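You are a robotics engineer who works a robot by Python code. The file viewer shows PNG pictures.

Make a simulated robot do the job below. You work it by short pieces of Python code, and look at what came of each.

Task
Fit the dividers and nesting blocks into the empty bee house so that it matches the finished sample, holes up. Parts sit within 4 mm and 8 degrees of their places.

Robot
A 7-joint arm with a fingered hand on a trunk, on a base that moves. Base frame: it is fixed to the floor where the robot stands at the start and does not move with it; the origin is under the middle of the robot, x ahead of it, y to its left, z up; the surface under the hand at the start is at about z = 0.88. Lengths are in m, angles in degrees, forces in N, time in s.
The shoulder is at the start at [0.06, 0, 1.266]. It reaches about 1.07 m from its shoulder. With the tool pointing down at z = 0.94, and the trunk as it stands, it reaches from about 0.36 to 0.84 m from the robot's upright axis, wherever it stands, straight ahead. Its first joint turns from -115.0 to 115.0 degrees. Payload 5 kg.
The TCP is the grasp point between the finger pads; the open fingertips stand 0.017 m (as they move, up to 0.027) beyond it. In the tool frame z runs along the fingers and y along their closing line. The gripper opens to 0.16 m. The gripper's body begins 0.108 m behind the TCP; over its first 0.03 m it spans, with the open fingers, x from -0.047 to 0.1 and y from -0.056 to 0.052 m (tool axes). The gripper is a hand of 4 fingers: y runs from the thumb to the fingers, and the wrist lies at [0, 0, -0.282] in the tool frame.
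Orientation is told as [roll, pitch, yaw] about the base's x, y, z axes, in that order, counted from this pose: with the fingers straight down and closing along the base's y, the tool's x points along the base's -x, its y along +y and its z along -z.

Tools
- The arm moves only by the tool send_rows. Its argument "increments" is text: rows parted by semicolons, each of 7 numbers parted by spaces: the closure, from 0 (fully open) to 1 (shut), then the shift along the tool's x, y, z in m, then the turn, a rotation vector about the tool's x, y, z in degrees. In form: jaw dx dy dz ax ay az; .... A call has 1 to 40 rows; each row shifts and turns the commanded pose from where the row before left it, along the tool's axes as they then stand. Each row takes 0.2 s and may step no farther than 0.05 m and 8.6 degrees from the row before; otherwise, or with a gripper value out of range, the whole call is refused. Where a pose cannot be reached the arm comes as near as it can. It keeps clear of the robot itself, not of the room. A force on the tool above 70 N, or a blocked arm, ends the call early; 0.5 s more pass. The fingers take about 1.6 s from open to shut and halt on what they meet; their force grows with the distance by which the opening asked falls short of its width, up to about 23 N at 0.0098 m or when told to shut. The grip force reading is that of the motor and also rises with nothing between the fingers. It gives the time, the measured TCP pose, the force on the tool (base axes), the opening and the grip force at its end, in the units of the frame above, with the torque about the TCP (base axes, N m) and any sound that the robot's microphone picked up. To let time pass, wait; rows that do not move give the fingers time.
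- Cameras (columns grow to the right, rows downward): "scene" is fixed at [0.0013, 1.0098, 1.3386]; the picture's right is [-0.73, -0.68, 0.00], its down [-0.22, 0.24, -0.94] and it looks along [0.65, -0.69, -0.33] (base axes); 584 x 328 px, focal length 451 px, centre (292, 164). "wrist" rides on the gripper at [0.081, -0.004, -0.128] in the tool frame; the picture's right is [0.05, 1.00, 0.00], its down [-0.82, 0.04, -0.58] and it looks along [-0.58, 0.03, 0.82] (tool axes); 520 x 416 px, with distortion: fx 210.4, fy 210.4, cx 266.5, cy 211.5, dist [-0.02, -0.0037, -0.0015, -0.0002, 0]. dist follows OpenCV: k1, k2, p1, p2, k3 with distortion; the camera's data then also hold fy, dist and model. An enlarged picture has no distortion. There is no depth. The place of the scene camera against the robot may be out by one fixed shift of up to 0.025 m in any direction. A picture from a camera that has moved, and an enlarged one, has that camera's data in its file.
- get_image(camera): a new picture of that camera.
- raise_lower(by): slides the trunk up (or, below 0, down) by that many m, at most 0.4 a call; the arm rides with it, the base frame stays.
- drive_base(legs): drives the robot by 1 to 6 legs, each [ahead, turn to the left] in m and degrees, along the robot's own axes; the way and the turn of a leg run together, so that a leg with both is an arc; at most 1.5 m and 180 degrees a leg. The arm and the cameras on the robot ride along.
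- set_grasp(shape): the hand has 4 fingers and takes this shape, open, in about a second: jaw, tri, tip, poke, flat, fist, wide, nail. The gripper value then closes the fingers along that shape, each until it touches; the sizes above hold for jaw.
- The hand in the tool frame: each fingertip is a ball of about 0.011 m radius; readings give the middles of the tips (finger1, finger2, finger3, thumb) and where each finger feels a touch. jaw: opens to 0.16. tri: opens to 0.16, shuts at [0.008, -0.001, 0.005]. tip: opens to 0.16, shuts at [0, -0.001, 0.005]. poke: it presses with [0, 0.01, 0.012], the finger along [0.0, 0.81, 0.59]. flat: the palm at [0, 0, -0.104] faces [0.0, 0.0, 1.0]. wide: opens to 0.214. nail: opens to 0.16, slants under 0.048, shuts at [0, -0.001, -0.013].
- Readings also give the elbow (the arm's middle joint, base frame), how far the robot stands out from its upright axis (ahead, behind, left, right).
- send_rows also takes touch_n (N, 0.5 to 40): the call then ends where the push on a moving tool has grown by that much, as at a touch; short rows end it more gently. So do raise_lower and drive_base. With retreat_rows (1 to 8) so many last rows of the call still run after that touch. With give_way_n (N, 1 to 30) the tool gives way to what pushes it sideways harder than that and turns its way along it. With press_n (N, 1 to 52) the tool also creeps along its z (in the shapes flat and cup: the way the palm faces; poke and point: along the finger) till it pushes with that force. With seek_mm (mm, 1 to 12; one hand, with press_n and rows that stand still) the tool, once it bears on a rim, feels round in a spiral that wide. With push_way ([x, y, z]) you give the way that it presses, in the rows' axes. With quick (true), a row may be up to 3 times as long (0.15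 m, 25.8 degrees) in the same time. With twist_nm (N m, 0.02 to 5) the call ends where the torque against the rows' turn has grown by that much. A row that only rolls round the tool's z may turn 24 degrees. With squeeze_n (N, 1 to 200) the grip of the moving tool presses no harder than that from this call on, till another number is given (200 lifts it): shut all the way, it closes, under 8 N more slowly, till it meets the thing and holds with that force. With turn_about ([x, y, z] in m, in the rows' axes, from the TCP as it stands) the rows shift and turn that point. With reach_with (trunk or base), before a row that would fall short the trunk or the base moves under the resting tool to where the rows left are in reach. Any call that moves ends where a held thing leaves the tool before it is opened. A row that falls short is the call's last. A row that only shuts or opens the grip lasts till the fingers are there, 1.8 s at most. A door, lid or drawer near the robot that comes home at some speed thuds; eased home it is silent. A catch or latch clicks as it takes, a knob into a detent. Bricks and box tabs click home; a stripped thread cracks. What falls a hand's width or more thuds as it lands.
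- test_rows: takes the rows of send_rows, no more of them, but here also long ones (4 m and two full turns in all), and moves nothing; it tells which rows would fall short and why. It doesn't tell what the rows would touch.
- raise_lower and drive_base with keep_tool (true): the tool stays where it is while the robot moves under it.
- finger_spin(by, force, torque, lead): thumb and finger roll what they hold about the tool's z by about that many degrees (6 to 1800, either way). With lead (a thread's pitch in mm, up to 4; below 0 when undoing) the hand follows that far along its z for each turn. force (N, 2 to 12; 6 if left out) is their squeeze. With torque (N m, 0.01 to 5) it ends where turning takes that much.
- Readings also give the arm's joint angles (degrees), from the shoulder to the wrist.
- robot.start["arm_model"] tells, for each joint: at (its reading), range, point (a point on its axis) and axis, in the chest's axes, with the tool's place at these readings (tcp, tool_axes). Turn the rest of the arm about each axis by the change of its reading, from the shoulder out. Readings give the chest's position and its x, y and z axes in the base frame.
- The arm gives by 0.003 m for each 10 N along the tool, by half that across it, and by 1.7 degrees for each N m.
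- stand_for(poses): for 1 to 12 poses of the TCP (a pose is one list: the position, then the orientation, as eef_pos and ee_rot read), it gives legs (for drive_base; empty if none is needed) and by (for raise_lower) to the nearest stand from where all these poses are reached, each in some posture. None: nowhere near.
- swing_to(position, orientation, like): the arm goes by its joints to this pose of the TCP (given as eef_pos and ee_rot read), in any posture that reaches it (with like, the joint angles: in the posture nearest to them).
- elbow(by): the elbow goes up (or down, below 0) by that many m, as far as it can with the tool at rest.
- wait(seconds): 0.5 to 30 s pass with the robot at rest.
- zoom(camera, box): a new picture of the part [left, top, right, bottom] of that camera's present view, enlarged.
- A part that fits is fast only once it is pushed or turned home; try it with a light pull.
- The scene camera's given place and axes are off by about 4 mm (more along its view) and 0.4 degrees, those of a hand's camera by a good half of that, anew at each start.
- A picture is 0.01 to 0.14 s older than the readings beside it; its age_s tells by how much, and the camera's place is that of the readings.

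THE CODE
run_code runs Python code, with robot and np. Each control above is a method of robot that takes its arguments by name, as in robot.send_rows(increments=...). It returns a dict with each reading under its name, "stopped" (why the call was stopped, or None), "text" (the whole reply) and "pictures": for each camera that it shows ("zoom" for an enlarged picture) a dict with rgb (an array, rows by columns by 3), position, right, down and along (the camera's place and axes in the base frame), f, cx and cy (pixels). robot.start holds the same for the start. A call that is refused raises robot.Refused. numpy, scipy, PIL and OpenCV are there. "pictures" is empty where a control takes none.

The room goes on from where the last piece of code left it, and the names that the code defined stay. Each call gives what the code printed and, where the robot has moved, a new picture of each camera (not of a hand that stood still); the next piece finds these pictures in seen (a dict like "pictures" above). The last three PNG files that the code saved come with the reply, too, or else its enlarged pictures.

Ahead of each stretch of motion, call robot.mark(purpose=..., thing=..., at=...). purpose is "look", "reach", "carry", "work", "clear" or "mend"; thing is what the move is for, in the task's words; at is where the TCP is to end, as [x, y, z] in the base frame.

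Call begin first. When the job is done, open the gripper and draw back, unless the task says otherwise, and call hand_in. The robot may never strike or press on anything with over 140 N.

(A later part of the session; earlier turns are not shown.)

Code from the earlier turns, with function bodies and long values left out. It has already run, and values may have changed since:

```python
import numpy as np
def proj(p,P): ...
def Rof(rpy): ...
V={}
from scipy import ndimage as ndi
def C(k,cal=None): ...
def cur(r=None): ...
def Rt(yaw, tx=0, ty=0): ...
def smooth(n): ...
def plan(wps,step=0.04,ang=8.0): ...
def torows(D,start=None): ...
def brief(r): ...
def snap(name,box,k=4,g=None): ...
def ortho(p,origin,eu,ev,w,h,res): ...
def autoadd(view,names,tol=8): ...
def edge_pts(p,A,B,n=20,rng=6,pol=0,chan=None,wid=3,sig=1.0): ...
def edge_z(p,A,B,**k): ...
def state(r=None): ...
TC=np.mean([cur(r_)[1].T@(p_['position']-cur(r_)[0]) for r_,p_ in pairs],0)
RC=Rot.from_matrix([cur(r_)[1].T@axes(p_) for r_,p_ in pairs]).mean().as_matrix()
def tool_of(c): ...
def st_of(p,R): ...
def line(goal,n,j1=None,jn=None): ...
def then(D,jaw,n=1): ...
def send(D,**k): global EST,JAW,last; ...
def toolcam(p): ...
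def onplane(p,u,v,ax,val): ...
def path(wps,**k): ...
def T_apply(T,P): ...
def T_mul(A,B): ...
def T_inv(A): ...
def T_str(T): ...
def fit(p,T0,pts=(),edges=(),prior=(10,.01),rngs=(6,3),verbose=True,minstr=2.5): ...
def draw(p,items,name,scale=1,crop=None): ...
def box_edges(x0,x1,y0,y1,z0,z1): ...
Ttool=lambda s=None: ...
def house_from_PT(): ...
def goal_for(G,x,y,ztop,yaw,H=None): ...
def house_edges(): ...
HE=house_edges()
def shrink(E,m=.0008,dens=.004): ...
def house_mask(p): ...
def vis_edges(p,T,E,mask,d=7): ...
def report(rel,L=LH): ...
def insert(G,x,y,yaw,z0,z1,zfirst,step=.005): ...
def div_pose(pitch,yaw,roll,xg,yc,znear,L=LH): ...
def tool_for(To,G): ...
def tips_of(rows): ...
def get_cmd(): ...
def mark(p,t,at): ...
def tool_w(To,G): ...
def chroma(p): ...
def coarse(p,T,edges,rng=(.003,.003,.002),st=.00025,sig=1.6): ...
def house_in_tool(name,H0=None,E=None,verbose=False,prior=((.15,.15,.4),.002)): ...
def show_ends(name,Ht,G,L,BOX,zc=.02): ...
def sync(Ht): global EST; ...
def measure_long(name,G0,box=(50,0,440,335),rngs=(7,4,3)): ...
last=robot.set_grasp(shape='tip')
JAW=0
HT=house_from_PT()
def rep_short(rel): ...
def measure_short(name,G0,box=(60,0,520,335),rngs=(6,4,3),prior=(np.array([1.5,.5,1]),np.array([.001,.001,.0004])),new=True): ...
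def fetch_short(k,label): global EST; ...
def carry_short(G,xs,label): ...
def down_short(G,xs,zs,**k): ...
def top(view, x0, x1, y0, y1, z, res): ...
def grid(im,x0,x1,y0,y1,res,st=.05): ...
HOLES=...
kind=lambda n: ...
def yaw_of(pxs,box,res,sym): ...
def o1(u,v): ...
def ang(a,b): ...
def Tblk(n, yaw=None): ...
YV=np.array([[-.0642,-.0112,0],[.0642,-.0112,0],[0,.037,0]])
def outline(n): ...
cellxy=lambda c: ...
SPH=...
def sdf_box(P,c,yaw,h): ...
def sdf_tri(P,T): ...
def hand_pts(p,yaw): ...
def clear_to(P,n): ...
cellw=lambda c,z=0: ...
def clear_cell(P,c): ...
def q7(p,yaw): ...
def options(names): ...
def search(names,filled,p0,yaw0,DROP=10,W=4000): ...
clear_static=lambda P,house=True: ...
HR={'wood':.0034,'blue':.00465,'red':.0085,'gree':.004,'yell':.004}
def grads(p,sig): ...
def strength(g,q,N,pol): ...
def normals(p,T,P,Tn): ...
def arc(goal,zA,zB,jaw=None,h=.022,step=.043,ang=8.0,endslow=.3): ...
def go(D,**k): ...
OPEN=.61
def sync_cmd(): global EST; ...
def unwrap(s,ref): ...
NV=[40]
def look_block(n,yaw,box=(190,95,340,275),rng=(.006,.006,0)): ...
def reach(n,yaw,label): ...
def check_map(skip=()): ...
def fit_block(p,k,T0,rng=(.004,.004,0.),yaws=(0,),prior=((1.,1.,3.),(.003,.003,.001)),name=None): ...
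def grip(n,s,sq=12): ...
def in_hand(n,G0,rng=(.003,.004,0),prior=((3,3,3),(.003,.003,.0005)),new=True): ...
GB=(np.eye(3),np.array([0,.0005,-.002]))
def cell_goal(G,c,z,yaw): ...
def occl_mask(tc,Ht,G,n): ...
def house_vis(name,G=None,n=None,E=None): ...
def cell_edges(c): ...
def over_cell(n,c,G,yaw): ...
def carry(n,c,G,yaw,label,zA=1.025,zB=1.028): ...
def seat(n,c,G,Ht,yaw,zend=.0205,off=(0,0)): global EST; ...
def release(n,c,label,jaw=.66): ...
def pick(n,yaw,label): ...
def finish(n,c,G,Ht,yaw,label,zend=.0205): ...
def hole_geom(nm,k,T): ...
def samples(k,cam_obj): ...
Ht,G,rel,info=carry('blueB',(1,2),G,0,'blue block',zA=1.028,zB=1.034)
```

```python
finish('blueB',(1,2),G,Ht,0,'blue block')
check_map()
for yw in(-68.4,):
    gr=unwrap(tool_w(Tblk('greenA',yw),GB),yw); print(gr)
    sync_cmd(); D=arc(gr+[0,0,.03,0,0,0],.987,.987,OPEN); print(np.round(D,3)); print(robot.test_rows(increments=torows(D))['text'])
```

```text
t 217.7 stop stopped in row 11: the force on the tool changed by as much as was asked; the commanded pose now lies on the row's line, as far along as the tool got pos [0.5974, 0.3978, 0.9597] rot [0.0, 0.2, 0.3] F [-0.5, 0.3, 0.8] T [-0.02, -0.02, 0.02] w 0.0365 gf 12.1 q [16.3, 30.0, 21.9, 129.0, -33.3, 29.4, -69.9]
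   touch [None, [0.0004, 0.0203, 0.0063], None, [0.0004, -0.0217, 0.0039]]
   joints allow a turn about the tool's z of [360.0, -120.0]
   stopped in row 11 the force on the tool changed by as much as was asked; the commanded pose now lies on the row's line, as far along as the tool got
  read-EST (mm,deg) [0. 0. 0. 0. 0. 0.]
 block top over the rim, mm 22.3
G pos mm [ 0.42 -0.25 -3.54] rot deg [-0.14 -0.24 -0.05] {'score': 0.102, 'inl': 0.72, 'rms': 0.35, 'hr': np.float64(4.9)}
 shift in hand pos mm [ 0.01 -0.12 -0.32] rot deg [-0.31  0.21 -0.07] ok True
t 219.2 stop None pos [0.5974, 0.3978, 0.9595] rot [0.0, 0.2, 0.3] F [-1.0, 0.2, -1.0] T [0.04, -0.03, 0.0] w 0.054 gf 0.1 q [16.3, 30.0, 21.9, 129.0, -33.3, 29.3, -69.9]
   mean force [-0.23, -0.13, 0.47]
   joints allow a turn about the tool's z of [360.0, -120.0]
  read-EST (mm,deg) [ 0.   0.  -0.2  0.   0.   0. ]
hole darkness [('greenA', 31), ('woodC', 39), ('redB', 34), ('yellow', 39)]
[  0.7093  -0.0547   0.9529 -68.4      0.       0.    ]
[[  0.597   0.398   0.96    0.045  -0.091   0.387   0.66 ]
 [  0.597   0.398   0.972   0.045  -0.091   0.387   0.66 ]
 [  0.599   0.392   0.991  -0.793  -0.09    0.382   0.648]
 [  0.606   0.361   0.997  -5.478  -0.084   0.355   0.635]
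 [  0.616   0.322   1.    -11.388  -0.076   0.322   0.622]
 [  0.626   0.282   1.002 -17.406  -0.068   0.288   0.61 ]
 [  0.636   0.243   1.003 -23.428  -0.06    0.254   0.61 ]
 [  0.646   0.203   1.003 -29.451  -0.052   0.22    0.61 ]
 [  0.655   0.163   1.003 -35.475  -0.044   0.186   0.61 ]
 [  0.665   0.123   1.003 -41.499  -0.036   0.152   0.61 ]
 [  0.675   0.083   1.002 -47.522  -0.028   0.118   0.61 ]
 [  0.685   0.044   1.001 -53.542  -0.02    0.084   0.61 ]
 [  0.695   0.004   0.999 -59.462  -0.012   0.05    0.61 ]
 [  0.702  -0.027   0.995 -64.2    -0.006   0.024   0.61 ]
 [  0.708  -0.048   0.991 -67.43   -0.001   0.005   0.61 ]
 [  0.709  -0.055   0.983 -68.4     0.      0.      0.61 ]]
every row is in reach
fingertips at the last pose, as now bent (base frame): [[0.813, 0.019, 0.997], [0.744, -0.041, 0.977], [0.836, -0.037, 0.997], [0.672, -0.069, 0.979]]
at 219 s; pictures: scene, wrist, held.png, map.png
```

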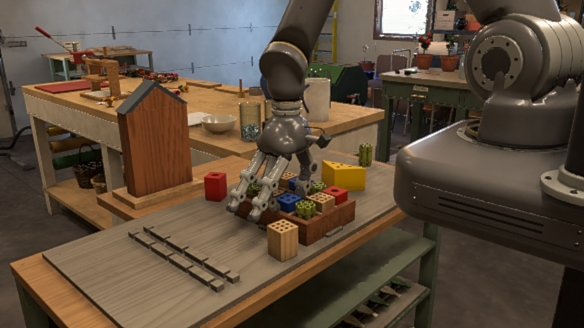

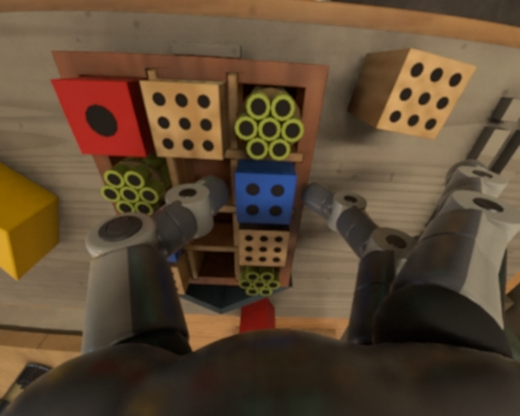

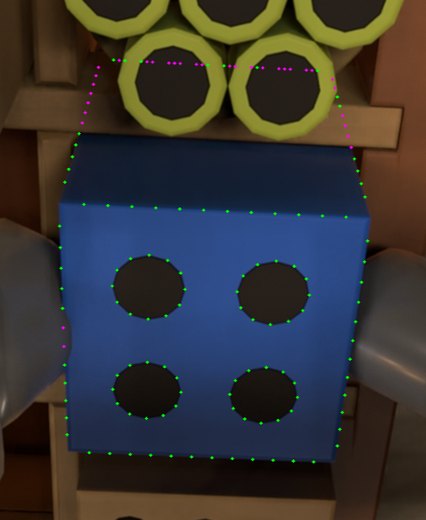

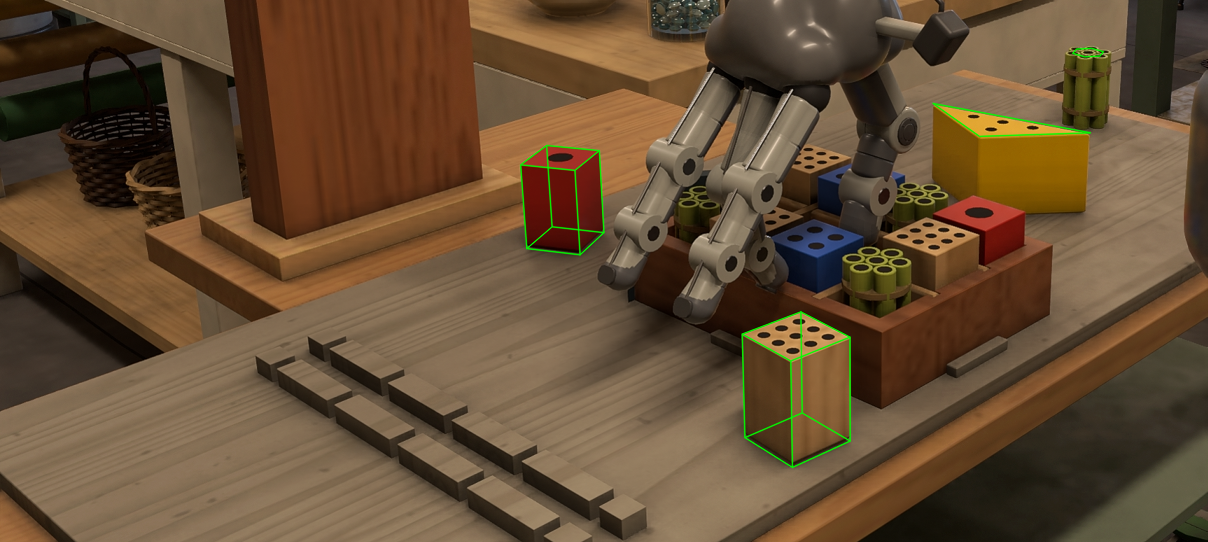

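```python
def reach(n,yaw,label,zA=.993,zB=.989):
    sync_cmd(); gr=unwrap(tool_w(Tblk(n,yaw),GB),yaw); mark('reach',label,gr)
    D=arc(gr+[0,0,.03,0,0,0],zA,zB,OPEN); print(len(D)-1,'rows'); go(D)
    return look_block(n,yaw)
G=pick('greenA',-68.4,'bamboo bundle')
Ht,G,rel,info=carry('greenA',(2,1),G,-90,'bamboo bundle',zA=1.028,zB=1.036)
print(last['fingertips'])
```

```text
15 rows
t 222.7 stop None pos [0.709, -0.0549, 0.9815] rot [0.2, -0.1, -68.5] F [-0.1, -0.5, -1.4] T [0.01, 0.03, -0.01] w 0.0616 gf 0.1 q [43.9, 51.9, 5.6, 76.0, -21.9, 61.1, -73.7]
   joints allow a turn about the tool's z of [320.0, -110.0]
  read-EST (mm,deg) [-0.33 -0.22 -1.38 -0.1  -0.02 -0.22]
greenA seen at [  0.7104  -0.0551   0.9551 -68.3036  -0.016   -0.004 ] map [ 0.7098 -0.0545 51.5966] {'score': 0.15, 'inl': 1.0, 'rms': 0.23, 'hr': np.float64(4.49)}
t 225.9 stop None pos [0.7101, -0.0545, 0.953] rot [0.2, -0.1, -68.5] F [-0.5, 0.0, -0.6] T [-0.02, -0.02, -0.05] w 0.0358 gf 11.8 q [43.8, 54.6, 5.6, 75.7, -21.3, 58.1, -72.6]
   mean force [0.13, 0.05, 0.35]
   touch [None, [0.0007, 0.019, 0.0061], None, [0.0003, -0.0199, 0.0038]]
   joints allow a turn about the tool's z of [310.0, -110.0]
  read-EST (mm,deg) [ 0.18  0.74  0.12 -0.2  -0.02 -0.22]
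[[0.0301, 0.1063, -0.0014], [0.0006, 0.0275, 0.0075], [-0.0305, 0.1059, -0.0014], [-0.0007, -0.0307, 0.0038]]
G pos mm [-0.68  0.1  -2.31] rot deg [0.47 0.05 0.45] {'score': 0.15, 'inl': 1.0, 'rms': 0.22, 'hr': np.float64(4.5)}
15 rows
t 229.4 stop None pos [0.6452, 0.3511, 1.0053] rot [0.2, 0.2, -89.6] F [0.5, -0.9, -0.6] T [0.01, 0.01, 0.0] w 0.0355 gf 11.8 q [7.6, 25.9, 5.2, 121.3, -13.6, 37.9, -8.6]
   touch [None, [-0.0005, 0.0204, 0.0062], None, [0.0008, -0.0202, 0.004]]
   joints allow a turn about the tool's z of [280.0, -200.0]
  read-EST (mm,deg) [ 0.46 -0.03 -0.55 -0.19  0.25  0.27]
G pos mm [-0.6   0.28 -2.51] rot deg [0.51 0.07 0.46] {'score': 0.15, 'inl': 1.0, 'rms': 0.22, 'hr': np.float64(4.5)}
 house: coarse [ 0.25 -1.    1.  ] 0.104 pts 90 fine pos mm [ 0.07 -0.01 -0.24] rot deg [-0.15  0.23  0.12]
 top [-0.4   0.87 67.05] bottom [-0.19  1.04  5.05] ypr [-0.13  0.17 -0.19]
 tool-cmd [-0.58  0.79 -0.66 -0.12  0.15 -0.23]
[[0.0299, 0.1008, 0.0038], [0.0006, 0.0275, 0.0075], [-0.0302, 0.095, 0.0041], [-0.0007, -0.0307, 0.0038]]
at 229 s; pictures: scene, wrist, blk.png, held.png, over.png
```

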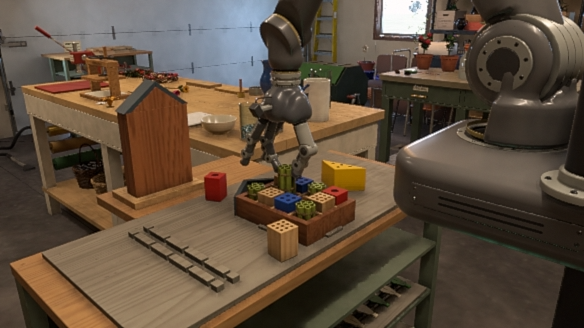

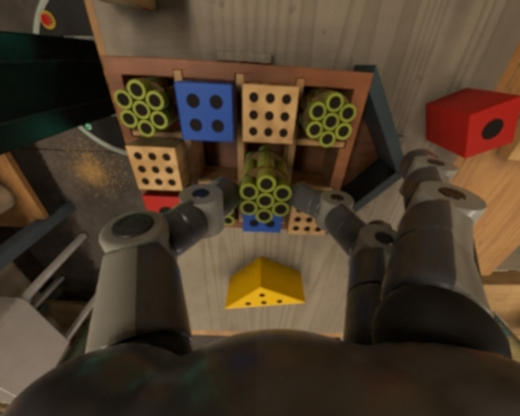

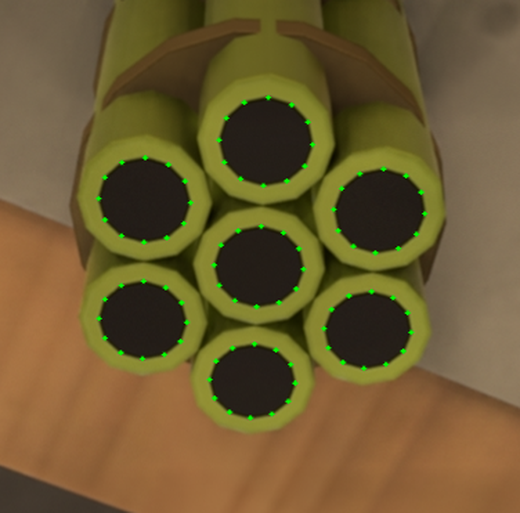

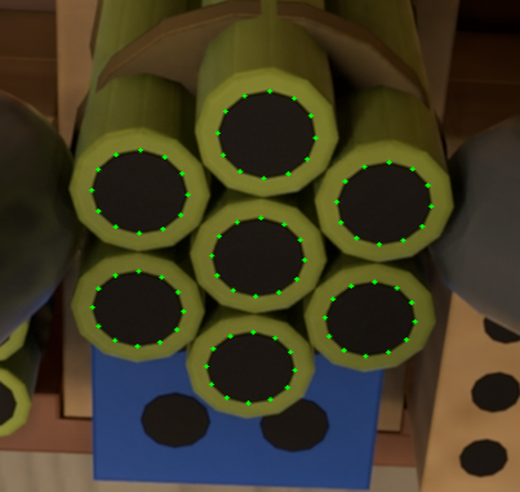

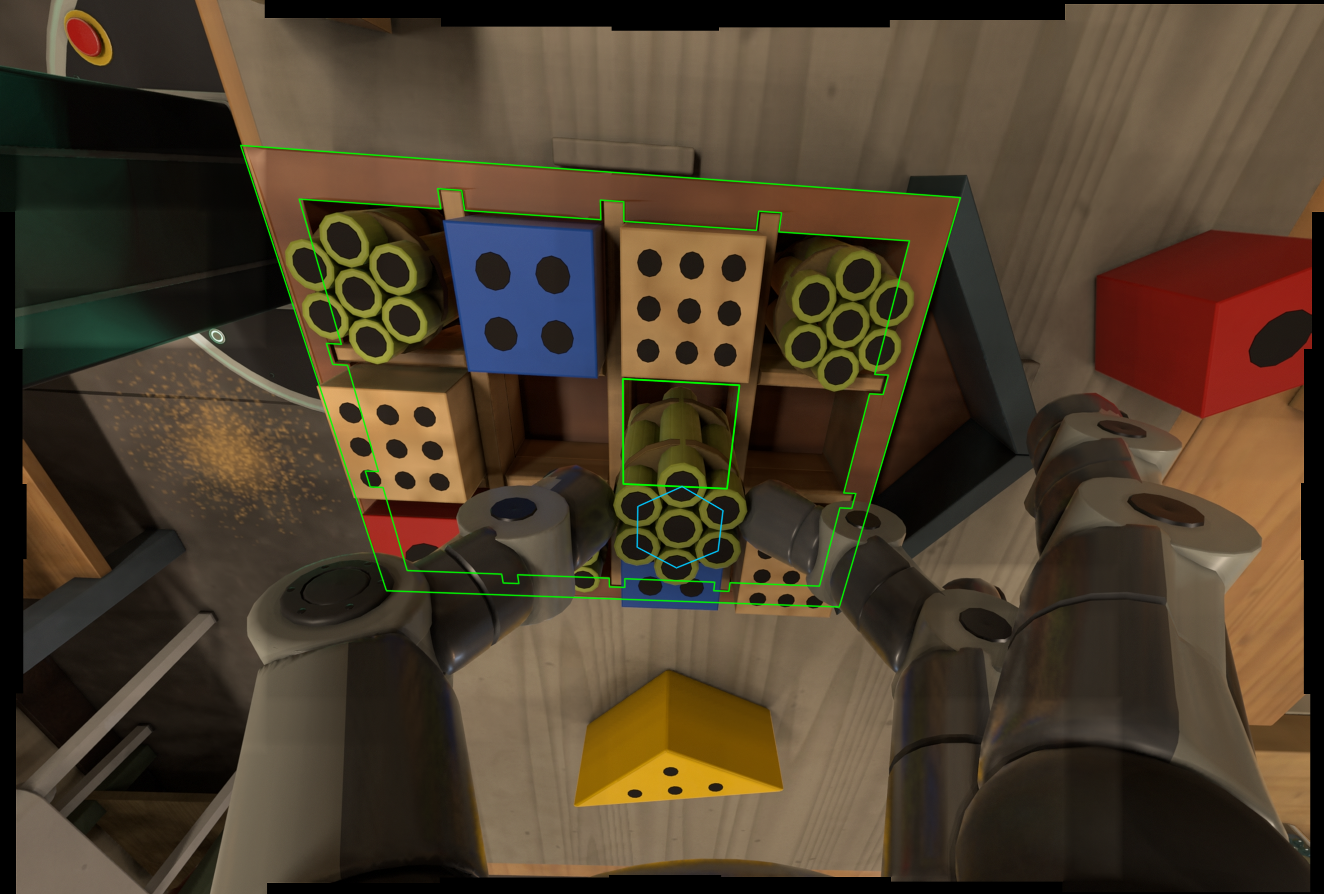

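```python
finish('greenA',(2,1),G,Ht,-90,'bamboo bundle')
```

```text
t 232.1 stop None pos [0.6451, 0.3507, 0.9599] rot [0.2, 0.2, -89.5] F [-0.5, 0.7, 2.5] T [-0.01, 0.01, -0.02] w 0.0359 gf 12.1 q [7.9, 31.8, 5.3, 121.3, -13.7, 31.0, -5.2]
   touch [None, [0.0, 0.0194, 0.006], None, [0.0013, -0.0198, 0.0037]]
   joints allow a turn about the tool's z of [270.0, -200.0]
  read-EST (mm,deg) [ 0.54 -0.36  1.25 -0.1   0.27  0.31]
 block top over the rim, mm 20.5
G pos mm [-0.55  0.22 -2.6 ] rot deg [0.42 0.04 0.47] {'score': 0.15, 'inl': 1.0, 'rms': 0.14, 'hr': np.float64(4.49)}
 shift in hand pos mm [ 0.05 -0.06 -0.09] rot deg [-0.08 -0.03  0.01] ok True
t 233.6 stop None pos [0.6454, 0.3507, 0.9594] rot [0.2, 0.2, -89.5] F [-0.3, 0.5, 0.3] T [0.01, -0.03, 0.0] w 0.0541 gf 0.0 q [7.8, 31.9, 5.3, 121.3, -13.7, 30.9, -5.2]
   mean force [0.05, -0.11, 0.73]
   joints allow a turn about the tool's z of [270.0, -200.0]
  read-EST (mm,deg) [ 0.84 -0.36  0.75 -0.1   0.27  0.31]
at 234 s; pictures: scene, wrist, held.png
```

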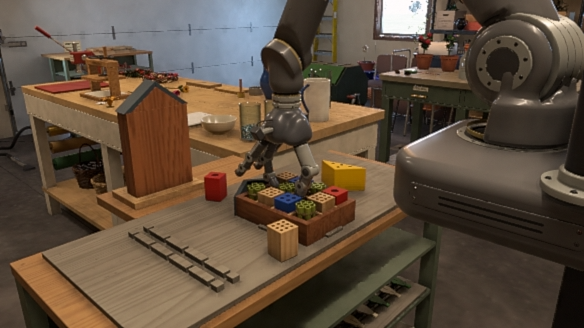

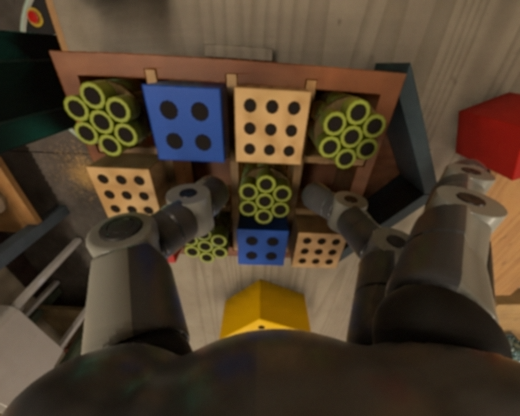

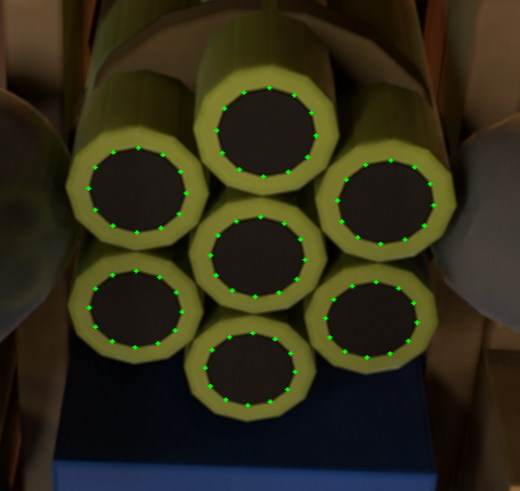

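```python
sync_cmd()
for yw,py in((-96.4,-90),(-6.4,0)):
    gr=unwrap(tool_w(Tblk('woodC',yw),GB),yw)
    D=arc(gr+[0,0,.03,0,0,0],.993,.989,OPEN)
    g=cell_goal(GB,(1,1),.0675,py); g2=cell_goal(GB,(1,1),.043,py)
    D2=np.vstack([D[0],np.r_[D[0,:2],1.0,D[0,3:]],D[-1],np.r_[gr,OPEN],np.r_[gr+[0,0,.08,0,0,0],1],np.r_[g+[0,0,.03,0,0,0],1],np.r_[g2,1]])
    print(yw,len(D)-1,robot.test_rows(increments=torows(D))['text']); print(robot.test_rows(increments=torows(D2))['text'])
print(YV, HOLES['yell'], HR); print(SPH)
```

```text
-96.4 8 every row is in reach
fingertips at the last pose, as now bent (base frame): [[0.652, 0.502, 0.995], [0.566, 0.482, 0.977], [0.647, 0.442, 0.997], [0.489, 0.49, 0.979]]
every row is in reach
fingertips at the last pose, as now bent (base frame): [[0.717, 0.381, 0.994], [0.635, 0.35, 0.976], [0.72, 0.321, 0.996], [0.558, 0.35, 0.978]]
-6.4 14 every row is in reach
fingertips at the last pose, as now bent (base frame): [[0.512, 0.609, 0.995], [0.532, 0.523, 0.977], [0.572, 0.604, 0.997], [0.524, 0.446, 0.979]]
every row is in reach
fingertips at the last pose, as now bent (base frame): [[0.567, 0.471, 0.994], [0.597, 0.388, 0.976], [0.627, 0.473, 0.996], [0.597, 0.311, 0.978]]
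[[-0.0642 -0.0112  0.    ]
 [ 0.0642 -0.0112  0.    ]
 [ 0.      0.037   0.    ]] [[-0.024  0.     0.   ]
 [ 0.     0.     0.   ]
 [ 0.024  0.     0.   ]
 [ 0.     0.019  0.   ]] {'wood': 0.00348, 'blue': 0.0049, 'red': 0.00875, 'gree': 0.00447, 'yell': 0.004}
[[ 0.      0.042   0.006   0.0105]
 [ 0.      0.057  -0.016   0.012 ]
 [ 0.      0.068  -0.042   0.013 ]
 [ 0.     -0.044   0.004   0.0125]
 [ 0.     -0.052  -0.02    0.015 ]
 [ 0.     -0.065  -0.05    0.02  ]
 [ 0.      0.03    0.006   0.0105]
 [ 0.     -0.032   0.004   0.0125]
 [-0.03    0.124  -0.014   0.0105]
 [-0.03    0.115  -0.007   0.0105]
 [-0.03    0.105   0.      0.0105]
 [-0.03    0.094   0.004   0.0105]
 [-0.03    0.094  -0.022   0.0105]
 [-0.03    0.11   -0.035   0.0105]
 [ 0.03    0.124  -0.014   0.0105]
 [ 0.03    0.115  -0.007   0.0105]
 [ 0.03    0.105   0.      0.0105]
 [ 0.03    0.094   0.004   0.0105]
 [ 0.03    0.094  -0.022   0.0105]
 [ 0.03    0.11   -0.035   0.0105]
 [ 0.085   0.     -0.125   0.025 ]]
at 234 s; pictures: scene, wrist
```

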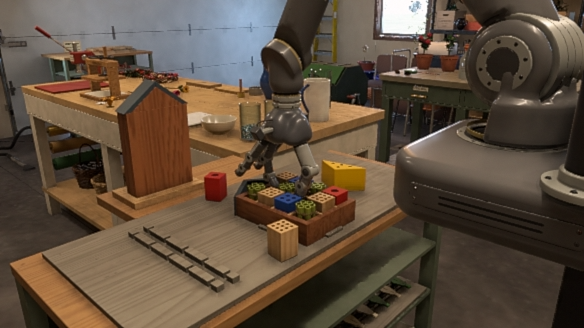

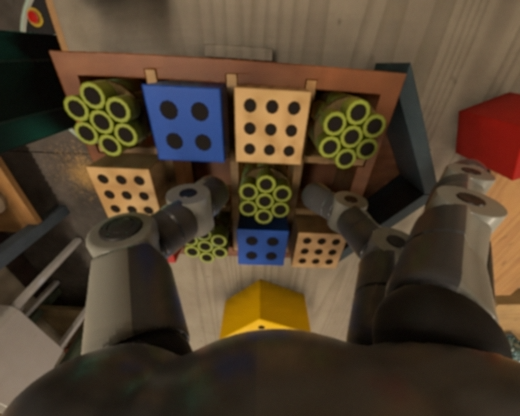

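```python
G=pick('woodC',-96.4,'drilled wooden block')
Ht,G,rel,info=carry('woodC',(1,1),G,-90,'drilled wooden block',zA=1.030,zB=1.036)
print(last['fingertips'])
```

```text
8 rows
t 235.7 stop None pos [0.5285, 0.486, 0.9824] rot [-0.1, 0.0, -96.2] F [0.3, -0.3, 0.6] T [0.01, -0.04, 0.0] w 0.062 gf 0.2 q [-13.2, 20.6, 5.8, 137.5, -11.7, 25.7, 24.5]
   joints allow a turn about the tool's z of [260.0, -240.0]
  read-EST (mm,deg) [ 0.61  0.02 -0.48  0.2   0.01  0.1 ]
woodC seen at [  0.5284   0.4858   0.9549 -96.7376  -0.1429  -0.3633] map [ 0.5284  0.4859 83.6367] {'score': 0.115, 'inl': 0.92, 'rms': 0.27, 'hr': np.float64(3.46)}
t 239.0 stop None pos [0.529, 0.4859, 0.9528] rot [-0.1, 0.0, -96.8] F [0.2, -0.3, 0.5] T [-0.06, -0.02, 0.01] w 0.0366 gf 12.1 q [-14.4, 25.6, 4.5, 137.1, -11.3, 20.2, 27.2]
   mean force [-0.01, -0.18, 0.03]
   touch [None, [0.0001, 0.0192, 0.0056], None, [0.0002, -0.0205, 0.0041]]
   joints allow a turn about the tool's z of [230.0, -240.0]
  read-EST (mm,deg) [ 1.14  0.09 -0.08 -0.06  0.01  0.1 ]
[[0.0301, 0.1045, 0.0002], [0.0003, 0.0277, 0.0058], [-0.03, 0.1044, -0.0009], [0.0, -0.0305, 0.0041]]
G pos mm [-0.12  0.09 -2.75] rot deg [-0.51  0.26 -0.24] {'score': 0.116, 'inl': 0.87, 'rms': 0.3, 'hr': np.float64(3.49)}
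9 rows
t 241.3 stop None pos [0.597, 0.35, 1.0048] rot [-0.6, -0.3, -90.0] F [-0.1, 0.3, 0.0] T [0.02, -0.02, 0.06] w 0.0366 gf 11.5 q [4.9, 21.6, 2.0, 129.1, -11.0, 34.6, -8.7]
   touch [None, [0.0002, 0.02, 0.0065], None, [0.0001, -0.0215, 0.0044]]
   joints allow a turn about the tool's z of [280.0, -200.0]
  read-EST (mm,deg) [ 0.09 -0.45 -0.61  0.1  -0.04  0.09]
G pos mm [ 0.1   0.19 -2.96] rot deg [-0.19 -0.47 -0.21] {'score': 0.124, 'inl': 0.88, 'rms': 0.51, 'hr': np.float64(3.47)}
 house: coarse [ 1.5  -0.25  0.  ] 0.101 pts 90 fine pos mm [-0.16 -0.09 -0.11] rot deg [ 0.14 -0.22 -0.  ]
 top [-0.98  0.73 67.91] bottom [-1.57 -0.21  5.92] ypr [-0.03 -0.87  0.54]
 tool-cmd [-1.09  0.5   0.21  0.   -0.14  0.22]
[[0.0302, 0.0961, 0.0039], [0.0003, 0.0277, 0.0058], [-0.0297, 0.0945, 0.0046], [0.0, -0.0305, 0.0041]]
at 241 s; pictures: scene, wrist, blk.png, held.png, over.png
```

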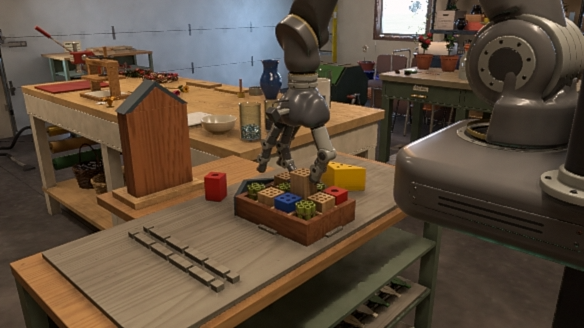

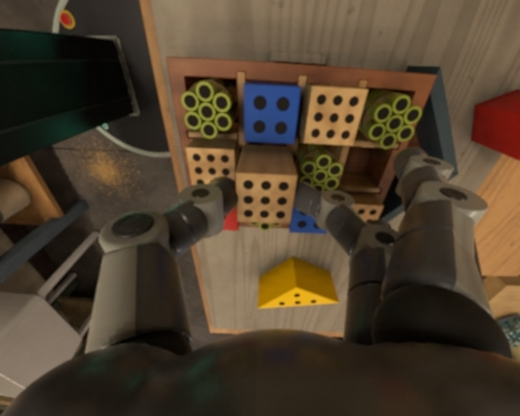

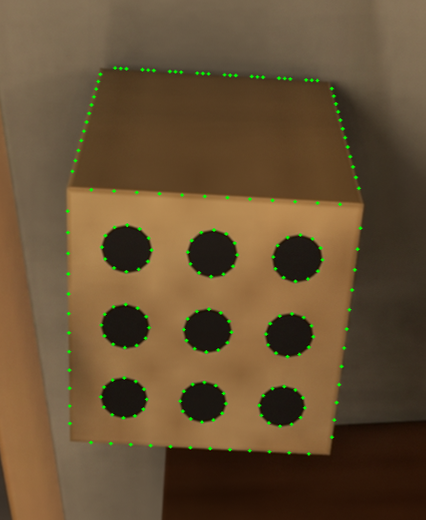

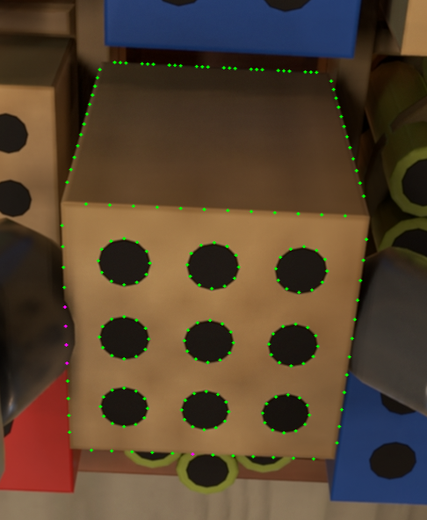

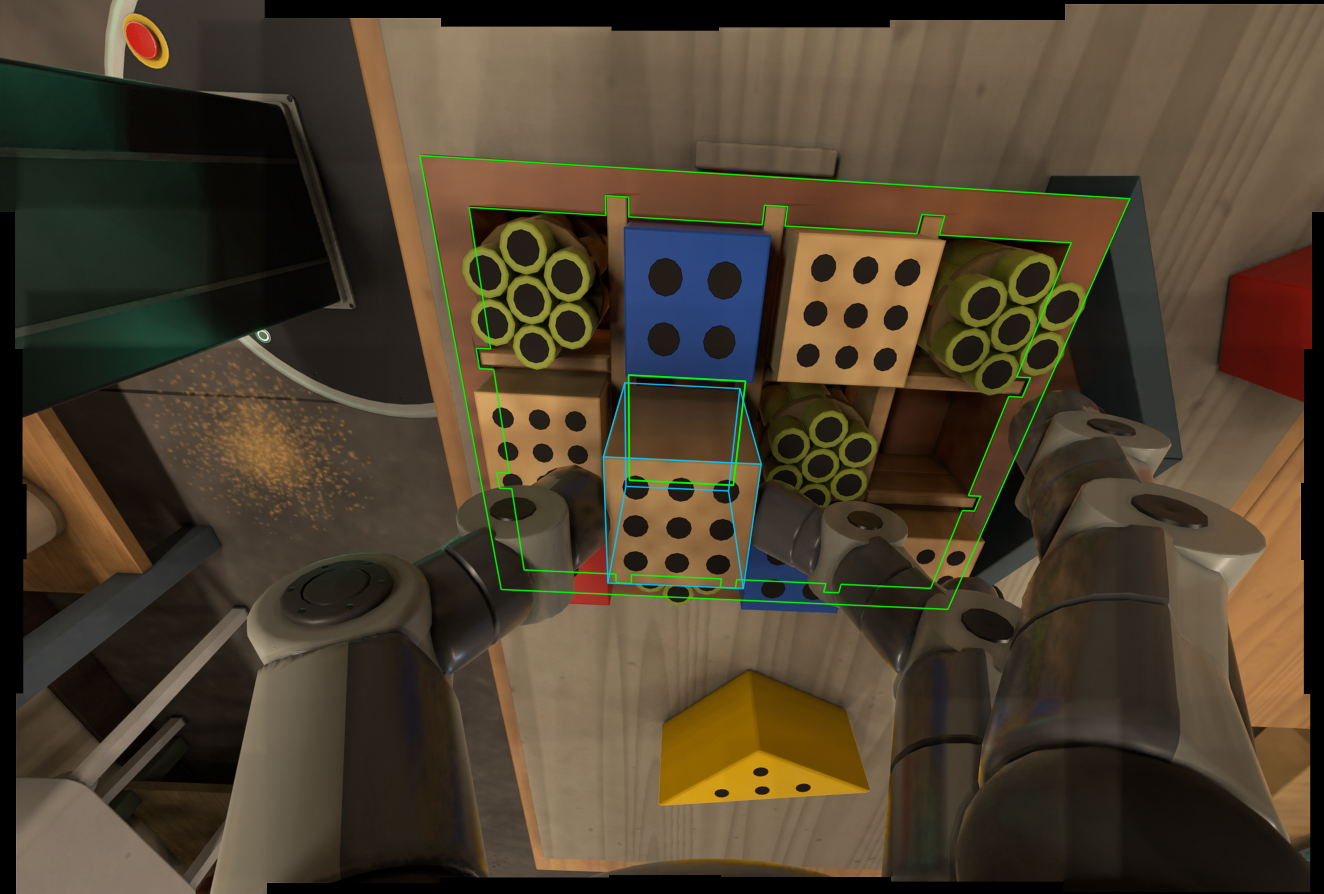

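```python
finish('woodC',(1,1),G,Ht,-90,'drilled wooden block',zend=.0437)
NV[0]+=1; nm='w%d'%NV[0]; snap(nm,[20,10,500,335],6); tc=toolcam(V[nm])
Hh=house_vis(nm)
T0=T_mul(Hh,(Rof([0,0,-90]),np.array([*cellxy((1,1)),.022])))
T,info=fit_block(tc,'wood',T0,rng=(.002,.002,.004),prior=((3,3,3),(.003,.003,.004)),name='blk.png'); rel=T_mul(T_inv(Hh),T)
print((rel[1]-[*cellxy((1,1)),0])*1e3,st_of(rel[1],rel[0])[3:],info)
_=draw(tc,[(Hh,HE,(0,255,0))],'over.png',.45)
```

```text
t 243.0 stop None pos [0.5978, 0.3497, 0.9813] rot [0.1, 0.3, -89.9] F [-0.3, -0.1, -0.2] T [-0.02, 0.04, 0.02] w 0.0366 gf 12.6 q [5.7, 24.8, 2.4, 129.6, -9.0, 29.5, -8.3]
   touch [None, [0.0001, 0.02, 0.0057], None, [0.0002, -0.021, 0.0042]]
   joints allow a turn about the tool's z of [280.0, -200.0]
  read-EST (mm,deg) [ 0.97 -0.57 -0.11  0.18 -0.17 -0.29]
 block top over the rim, mm 43.7
G pos mm [ 0.21  0.17 -3.11] rot deg [-0.23  0.02 -0.18] {'score': 0.118, 'inl': 0.75, 'rms': 0.49, 'hr': np.float64(3.47)}
 shift in hand pos mm [ 0.11 -0.02 -0.16] rot deg [-0.04  0.49  0.03] ok True
t 244.5 stop None pos [0.5976, 0.35, 0.9812] rot [-0.1, 0.7, -90.0] F [-0.3, 0.0, -0.4] T [0.0, 0.0, 0.02] w 0.054 gf 0.2 q [6.3, 24.9, 2.8, 129.4, -8.7, 30.0, -9.1]
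   mean force [-0.03, 0.03, 0.2]
   joints allow a turn about the tool's z of [280.0, -200.0]
  read-EST (mm,deg) [ 0.77 -0.27 -0.21  0.08  0.23 -0.09]
 house: coarse [-0.5  -0.75  0.  ] 0.105 pts 97 fine pos mm [-0.07 -0.01 -0.01] rot deg [-0.23 -0.09 -0.09]
[ 0.0136  0.2947 23.0818] [-88.8337  -0.0157   0.1566] {'score': 0.116, 'inl': 0.78, 'rms': 0.4, 'hr': np.float64(3.45)}
at 245 s; pictures: scene, wrist, held.png, blk.png, over.png
```

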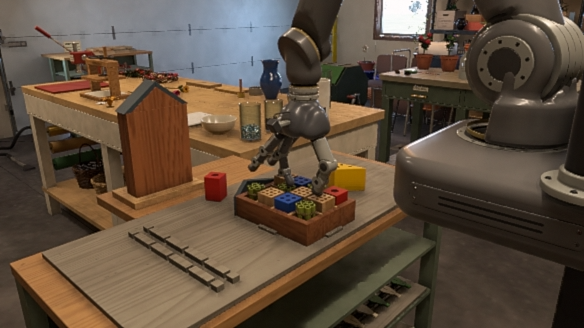

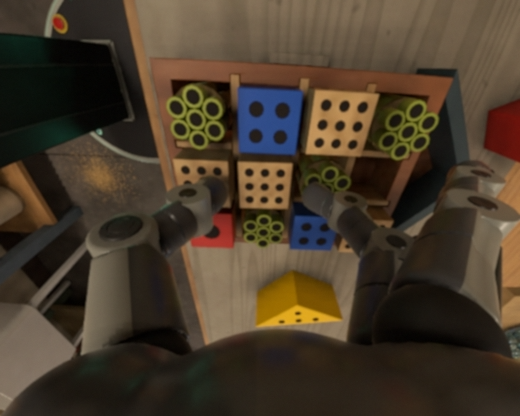

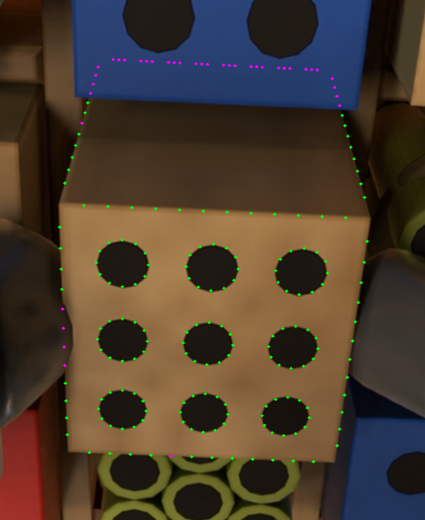

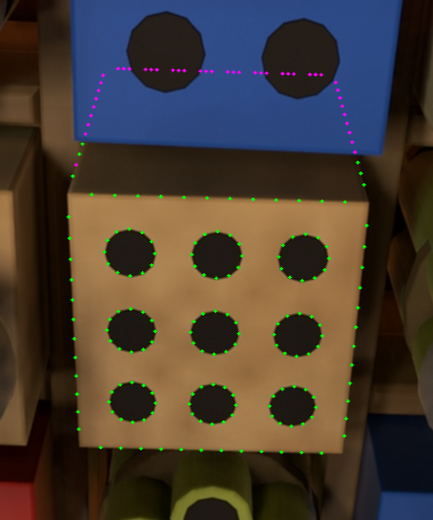

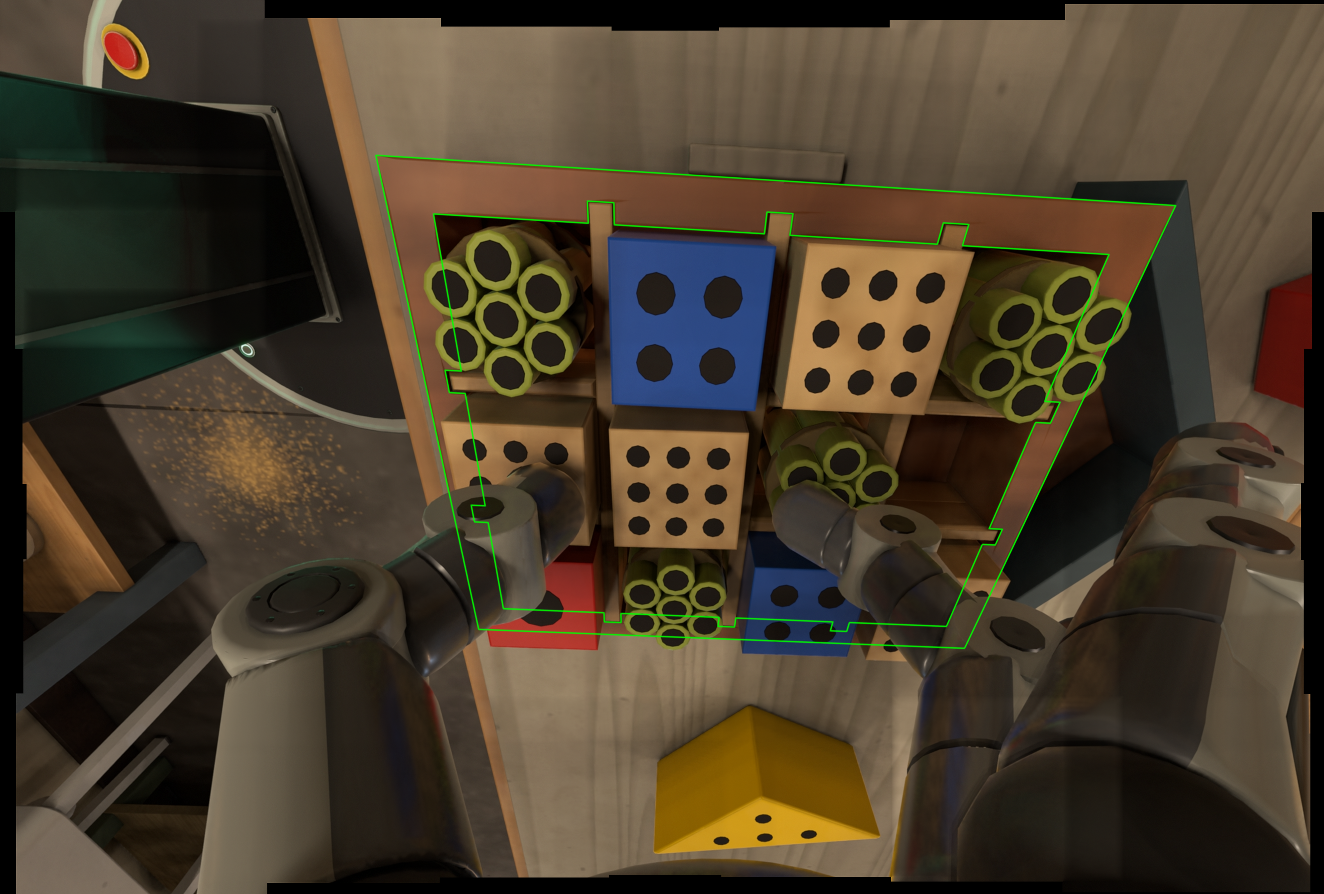

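```python
GABLE=(.1173,0.)
gv=np.array([[.1046,-.0687,0],[.1046,.0687,0],[.1562,0,0]]); GE=[(gv[i],gv[(i+1)%3]) for i in range(3)]
print(HE[:3],len(HE))
names=[k for k in V if k[0]=='w' and k[1:].isdigit()]
for k in names[-22:]: print(k,V[k]['rgb'].shape, [x for x in V[k] if x not in('rgb',)][:12] if k==names[-1] else '', np.round(V[k]['position'],3))
```

```text
[([-0.1046, -0.0807, 0], [-0.1046, 0.0807, 0]), ([-0.1046, -0.0807, 0], [0.1046, -0.0807, 0]), ([-0.0926, -0.0687, 0], [-0.0926, -0.0274, 0])] 48
w65 (1050, 810, 3)  [0.689 0.48  1.088]
w66 (1080, 901, 3)  [0.791 0.833 1.111]
w67 (1050, 810, 3)  [0.792 0.831 1.082]
w68 (1987, 2942, 3)  [0.548 0.478 1.135]
w69 (1050, 810, 3)  [0.549 0.477 1.088]
w70 (1080, 901, 3)  [0.575 0.51  1.111]
w71 (1050, 810, 3)  [0.575 0.51  1.081]
w72 (1987, 2942, 3)  [0.564 0.396 1.132]
w73 (1050, 810, 3)  [0.564 0.394 1.088]
w74 (1080, 901, 3)  [0.528 0.494 1.111]
w75 (1050, 810, 3)  [0.53  0.493 1.081]
w76 (1987, 2942, 3)  [0.517 0.394 1.133]
w77 (1050, 810, 3)  [0.517 0.393 1.088]
w79 (1080, 901, 3)  [0.675 0.019 1.111]
w80 (1050, 810, 3)  [0.676 0.02  1.08 ]
w81 (1987, 2942, 3)  [0.64  0.433 1.134]
w82 (1050, 810, 3)  [0.64  0.432 1.088]
w83 (1080, 901, 3)  [0.533 0.567 1.111]
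w84 (1050, 810, 3)  [0.534 0.568 1.08 ]
w85 (1987, 2942, 3)  [0.593 0.432 1.133]
w86 (1050, 810, 3)  [0.593 0.431 1.109]
w87 (1987, 2942, 3) ['position', 'right', 'down', 'along', 'f', 'cx', 'cy', 'tiles', 'read'] [0.594 0.431 1.11 ]
at 245 s; pictures: none, as the robot has not moved
```

```python
def Hof(nm):
    p=V[nm]; tc=toolcam(p)
    Rw=np.stack([p['right'],p['down'],p['along']],1); Rc=RC
    Rt_=Rw@Rc.T; pt=p['position']-Rt_@TC
    H0=T_mul(T_inv((Rt_,pt)),HT); oc=occl_mask(tc,H0,None,None); m=house_mask(tc)&~ndi.binary_dilation(oc,iterations=8)
    ve=vis_edges(tc,H0,HE,m,d=12); H1,b,s=coarse(tc,H0,ve); ve=vis_edges(tc,H1,HE,m,d=6)
    H2=fit(tc,H1,(),ve,prior=(np.array([.2,.2,.4]),.002),rngs=(4,3,3),verbose=False,minstr=1.5); print(nm,b*1e3,s)
    return tc,H2
HV={}
for nm,out in(('w81','g1.png'),('w72','g2.png'),('w76','g3.png')):
    tc,H2=Hof(nm); HV[nm]=(tc,H2); q=proj(tc,T_apply(H2,gv)); lo=q.min(0)-150; hi=q.max(0)+150
    im=tc['rgb']; tc2=dict(tc); tc2['rgb']=(255*(im/255.)**.6).astype(np.uint8); print(lo,hi)
    _=draw(tc2,[(H2,HE,(0,255,0)),(H2,GE,(255,0,255))],out,1.1,crop=[*lo,*hi])
```

```text
w81 [ 0.5  -0.75  1.  ] 0.10147835952811712
[1727.1751  395.242 ] [2406.692  1458.5447]
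w72 [0.25 1.75 0.  ] 0.10379388434769875
[ 776.7302 1175.0964] [1743.5454 1658.2125]
w76 [-0.25  0.75  0.  ] 0.10499973028905368
[ 812.3524 1329.9974] [1716.1166 1783.6339]
at 245 s; pictures: g1.png, g2.png, g3.png
```

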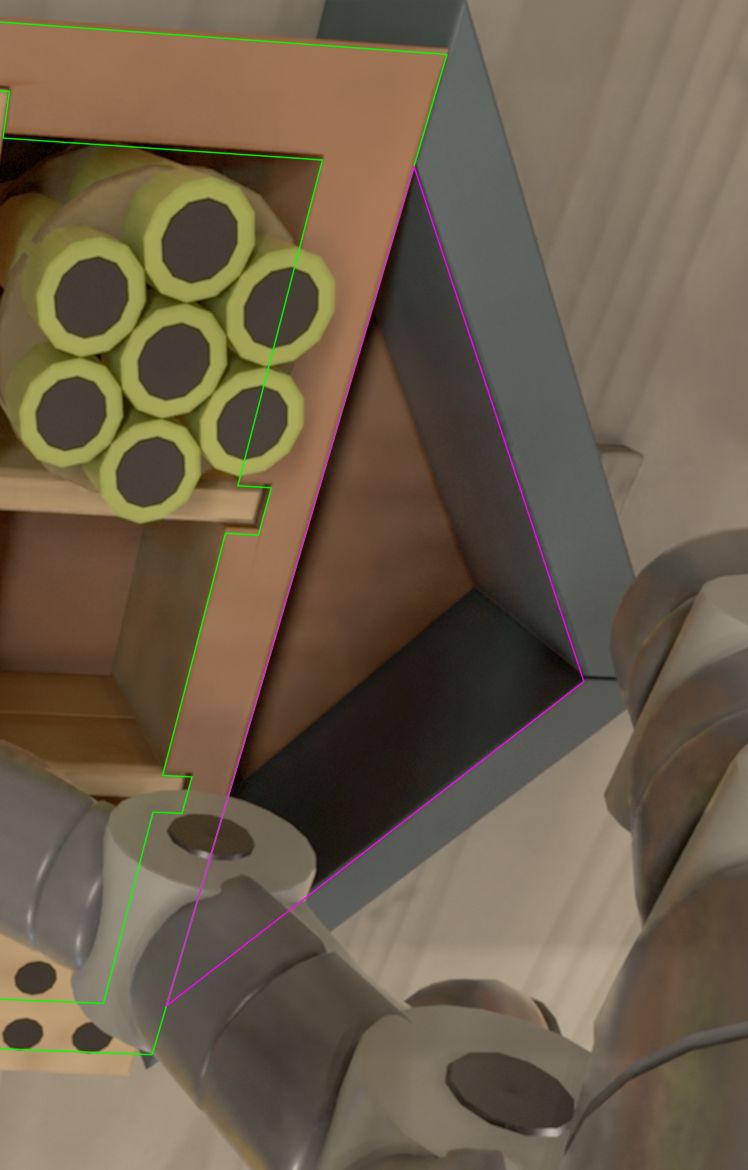

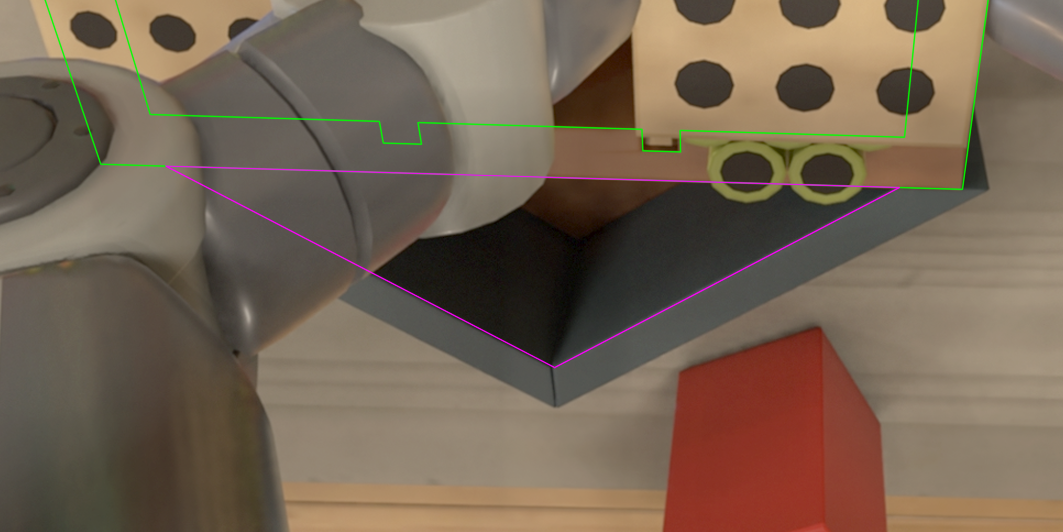

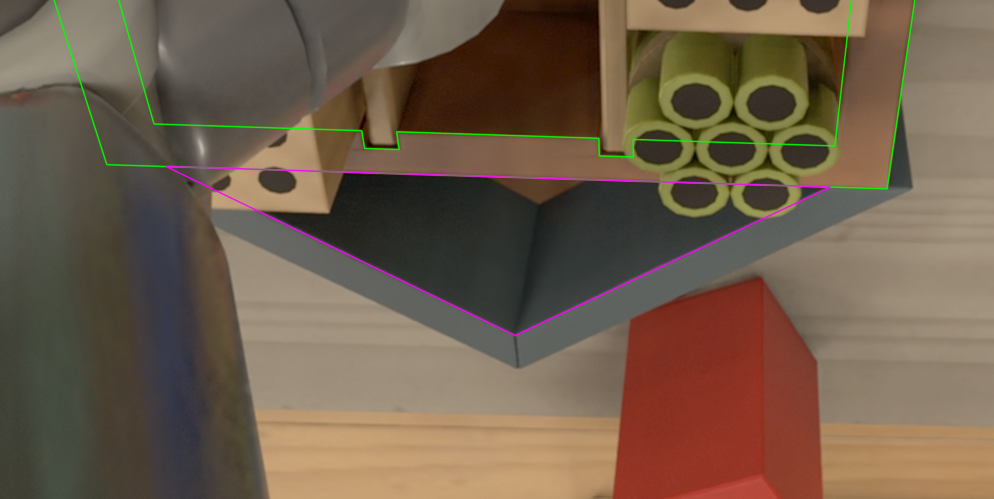

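```python
GY=(np.eye(3),np.array([0,-.0124,-.002])); yw=10.6
sync_cmd(); gr=unwrap(tool_w(Tblk('yellow',yw),GY),yw); mark('reach','yellow gable block',gr)
D=arc(gr+[0,0,.035,0,0,0],1.0,.995,None); n=len(D); D[2:,6]=np.linspace(JAW,0,n-1)[1:]; print(np.round(D,3)); go(D)
last=robot.set_grasp(shape='jaw'); JAW=0.; brief(last); print(last['fingertips'])
s,info=look_block('yellow',yw,box=(185,65,350,285))
```

```text
[[  0.598   0.35    0.981 -90.081   0.611  -0.03    0.66 ]
 [  0.598   0.35    0.994 -90.081   0.611  -0.03    0.66 ]
 [  0.601   0.34    1.008 -85.124   0.581  -0.028   0.613]
 [  0.605   0.325   1.011 -77.246   0.533  -0.026   0.566]
 [  0.609   0.309   1.014 -69.368   0.485  -0.023   0.519]
 [  0.614   0.293   1.015 -61.49    0.438  -0.021   0.471]
 [  0.618   0.277   1.016 -53.611   0.39   -0.019   0.424]
 [  0.622   0.261   1.016 -45.733   0.342  -0.017   0.377]
 [  0.627   0.246   1.016 -37.855   0.294  -0.014   0.33 ]
 [  0.631   0.23    1.015 -29.976   0.246  -0.012   0.283]
 [  0.635   0.214   1.014 -22.098   0.198  -0.01    0.236]
 [  0.64    0.198   1.013 -14.22    0.151  -0.007   0.189]
 [  0.644   0.183   1.011  -6.341   0.103  -0.005   0.141]
 [  0.648   0.167   1.007   1.537   0.055  -0.003   0.094]
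 [  0.652   0.151   1.      9.333   0.008  -0.      0.047]
 [  0.653   0.149   0.988  10.6     0.      0.      0.   ]]
t 248.0 stop None pos [0.6528, 0.1494, 0.9881] rot [0.1, -0.1, 10.7] F [-0.1, -0.2, 0.9] T [0.01, -0.02, 0.02] w 0.1602 gf 0.1 q [44.0, 35.3, 21.3, 111.1, -31.2, 43.1, -120.7]
   joints allow a turn about the tool's z of [360.0, -70.0]
  read-EST (mm,deg) [-0.33  0.73  0.22  0.1   0.12 -0.08]
t 248.9 stop None pos [0.6529, 0.1494, 0.988] rot [0.1, -0.1, 10.7] F [0.1, 0.7, -0.6] T [0.0, -0.01, 0.03] w 0.1602 gf 0.0 q [44.0, 35.3, 21.3, 111.1, -31.2, 43.1, -120.7]
[[0.03, 0.0898, 0.008], [-0.0002, 0.0904, 0.0069], [-0.0293, 0.0909, 0.0061], [-0.0005, -0.0934, 0.0038]]
yellow seen at [ 0.6565  0.1358  0.9518 10.6211  1.1472  0.3997] map [ 0.6554  0.1365 10.5376] {'score': 0.092, 'inl': 0.89, 'rms': 0.62, 'hr': np.float64(4.42)}
at 249 s; pictures: scene, wrist, blk.png
```

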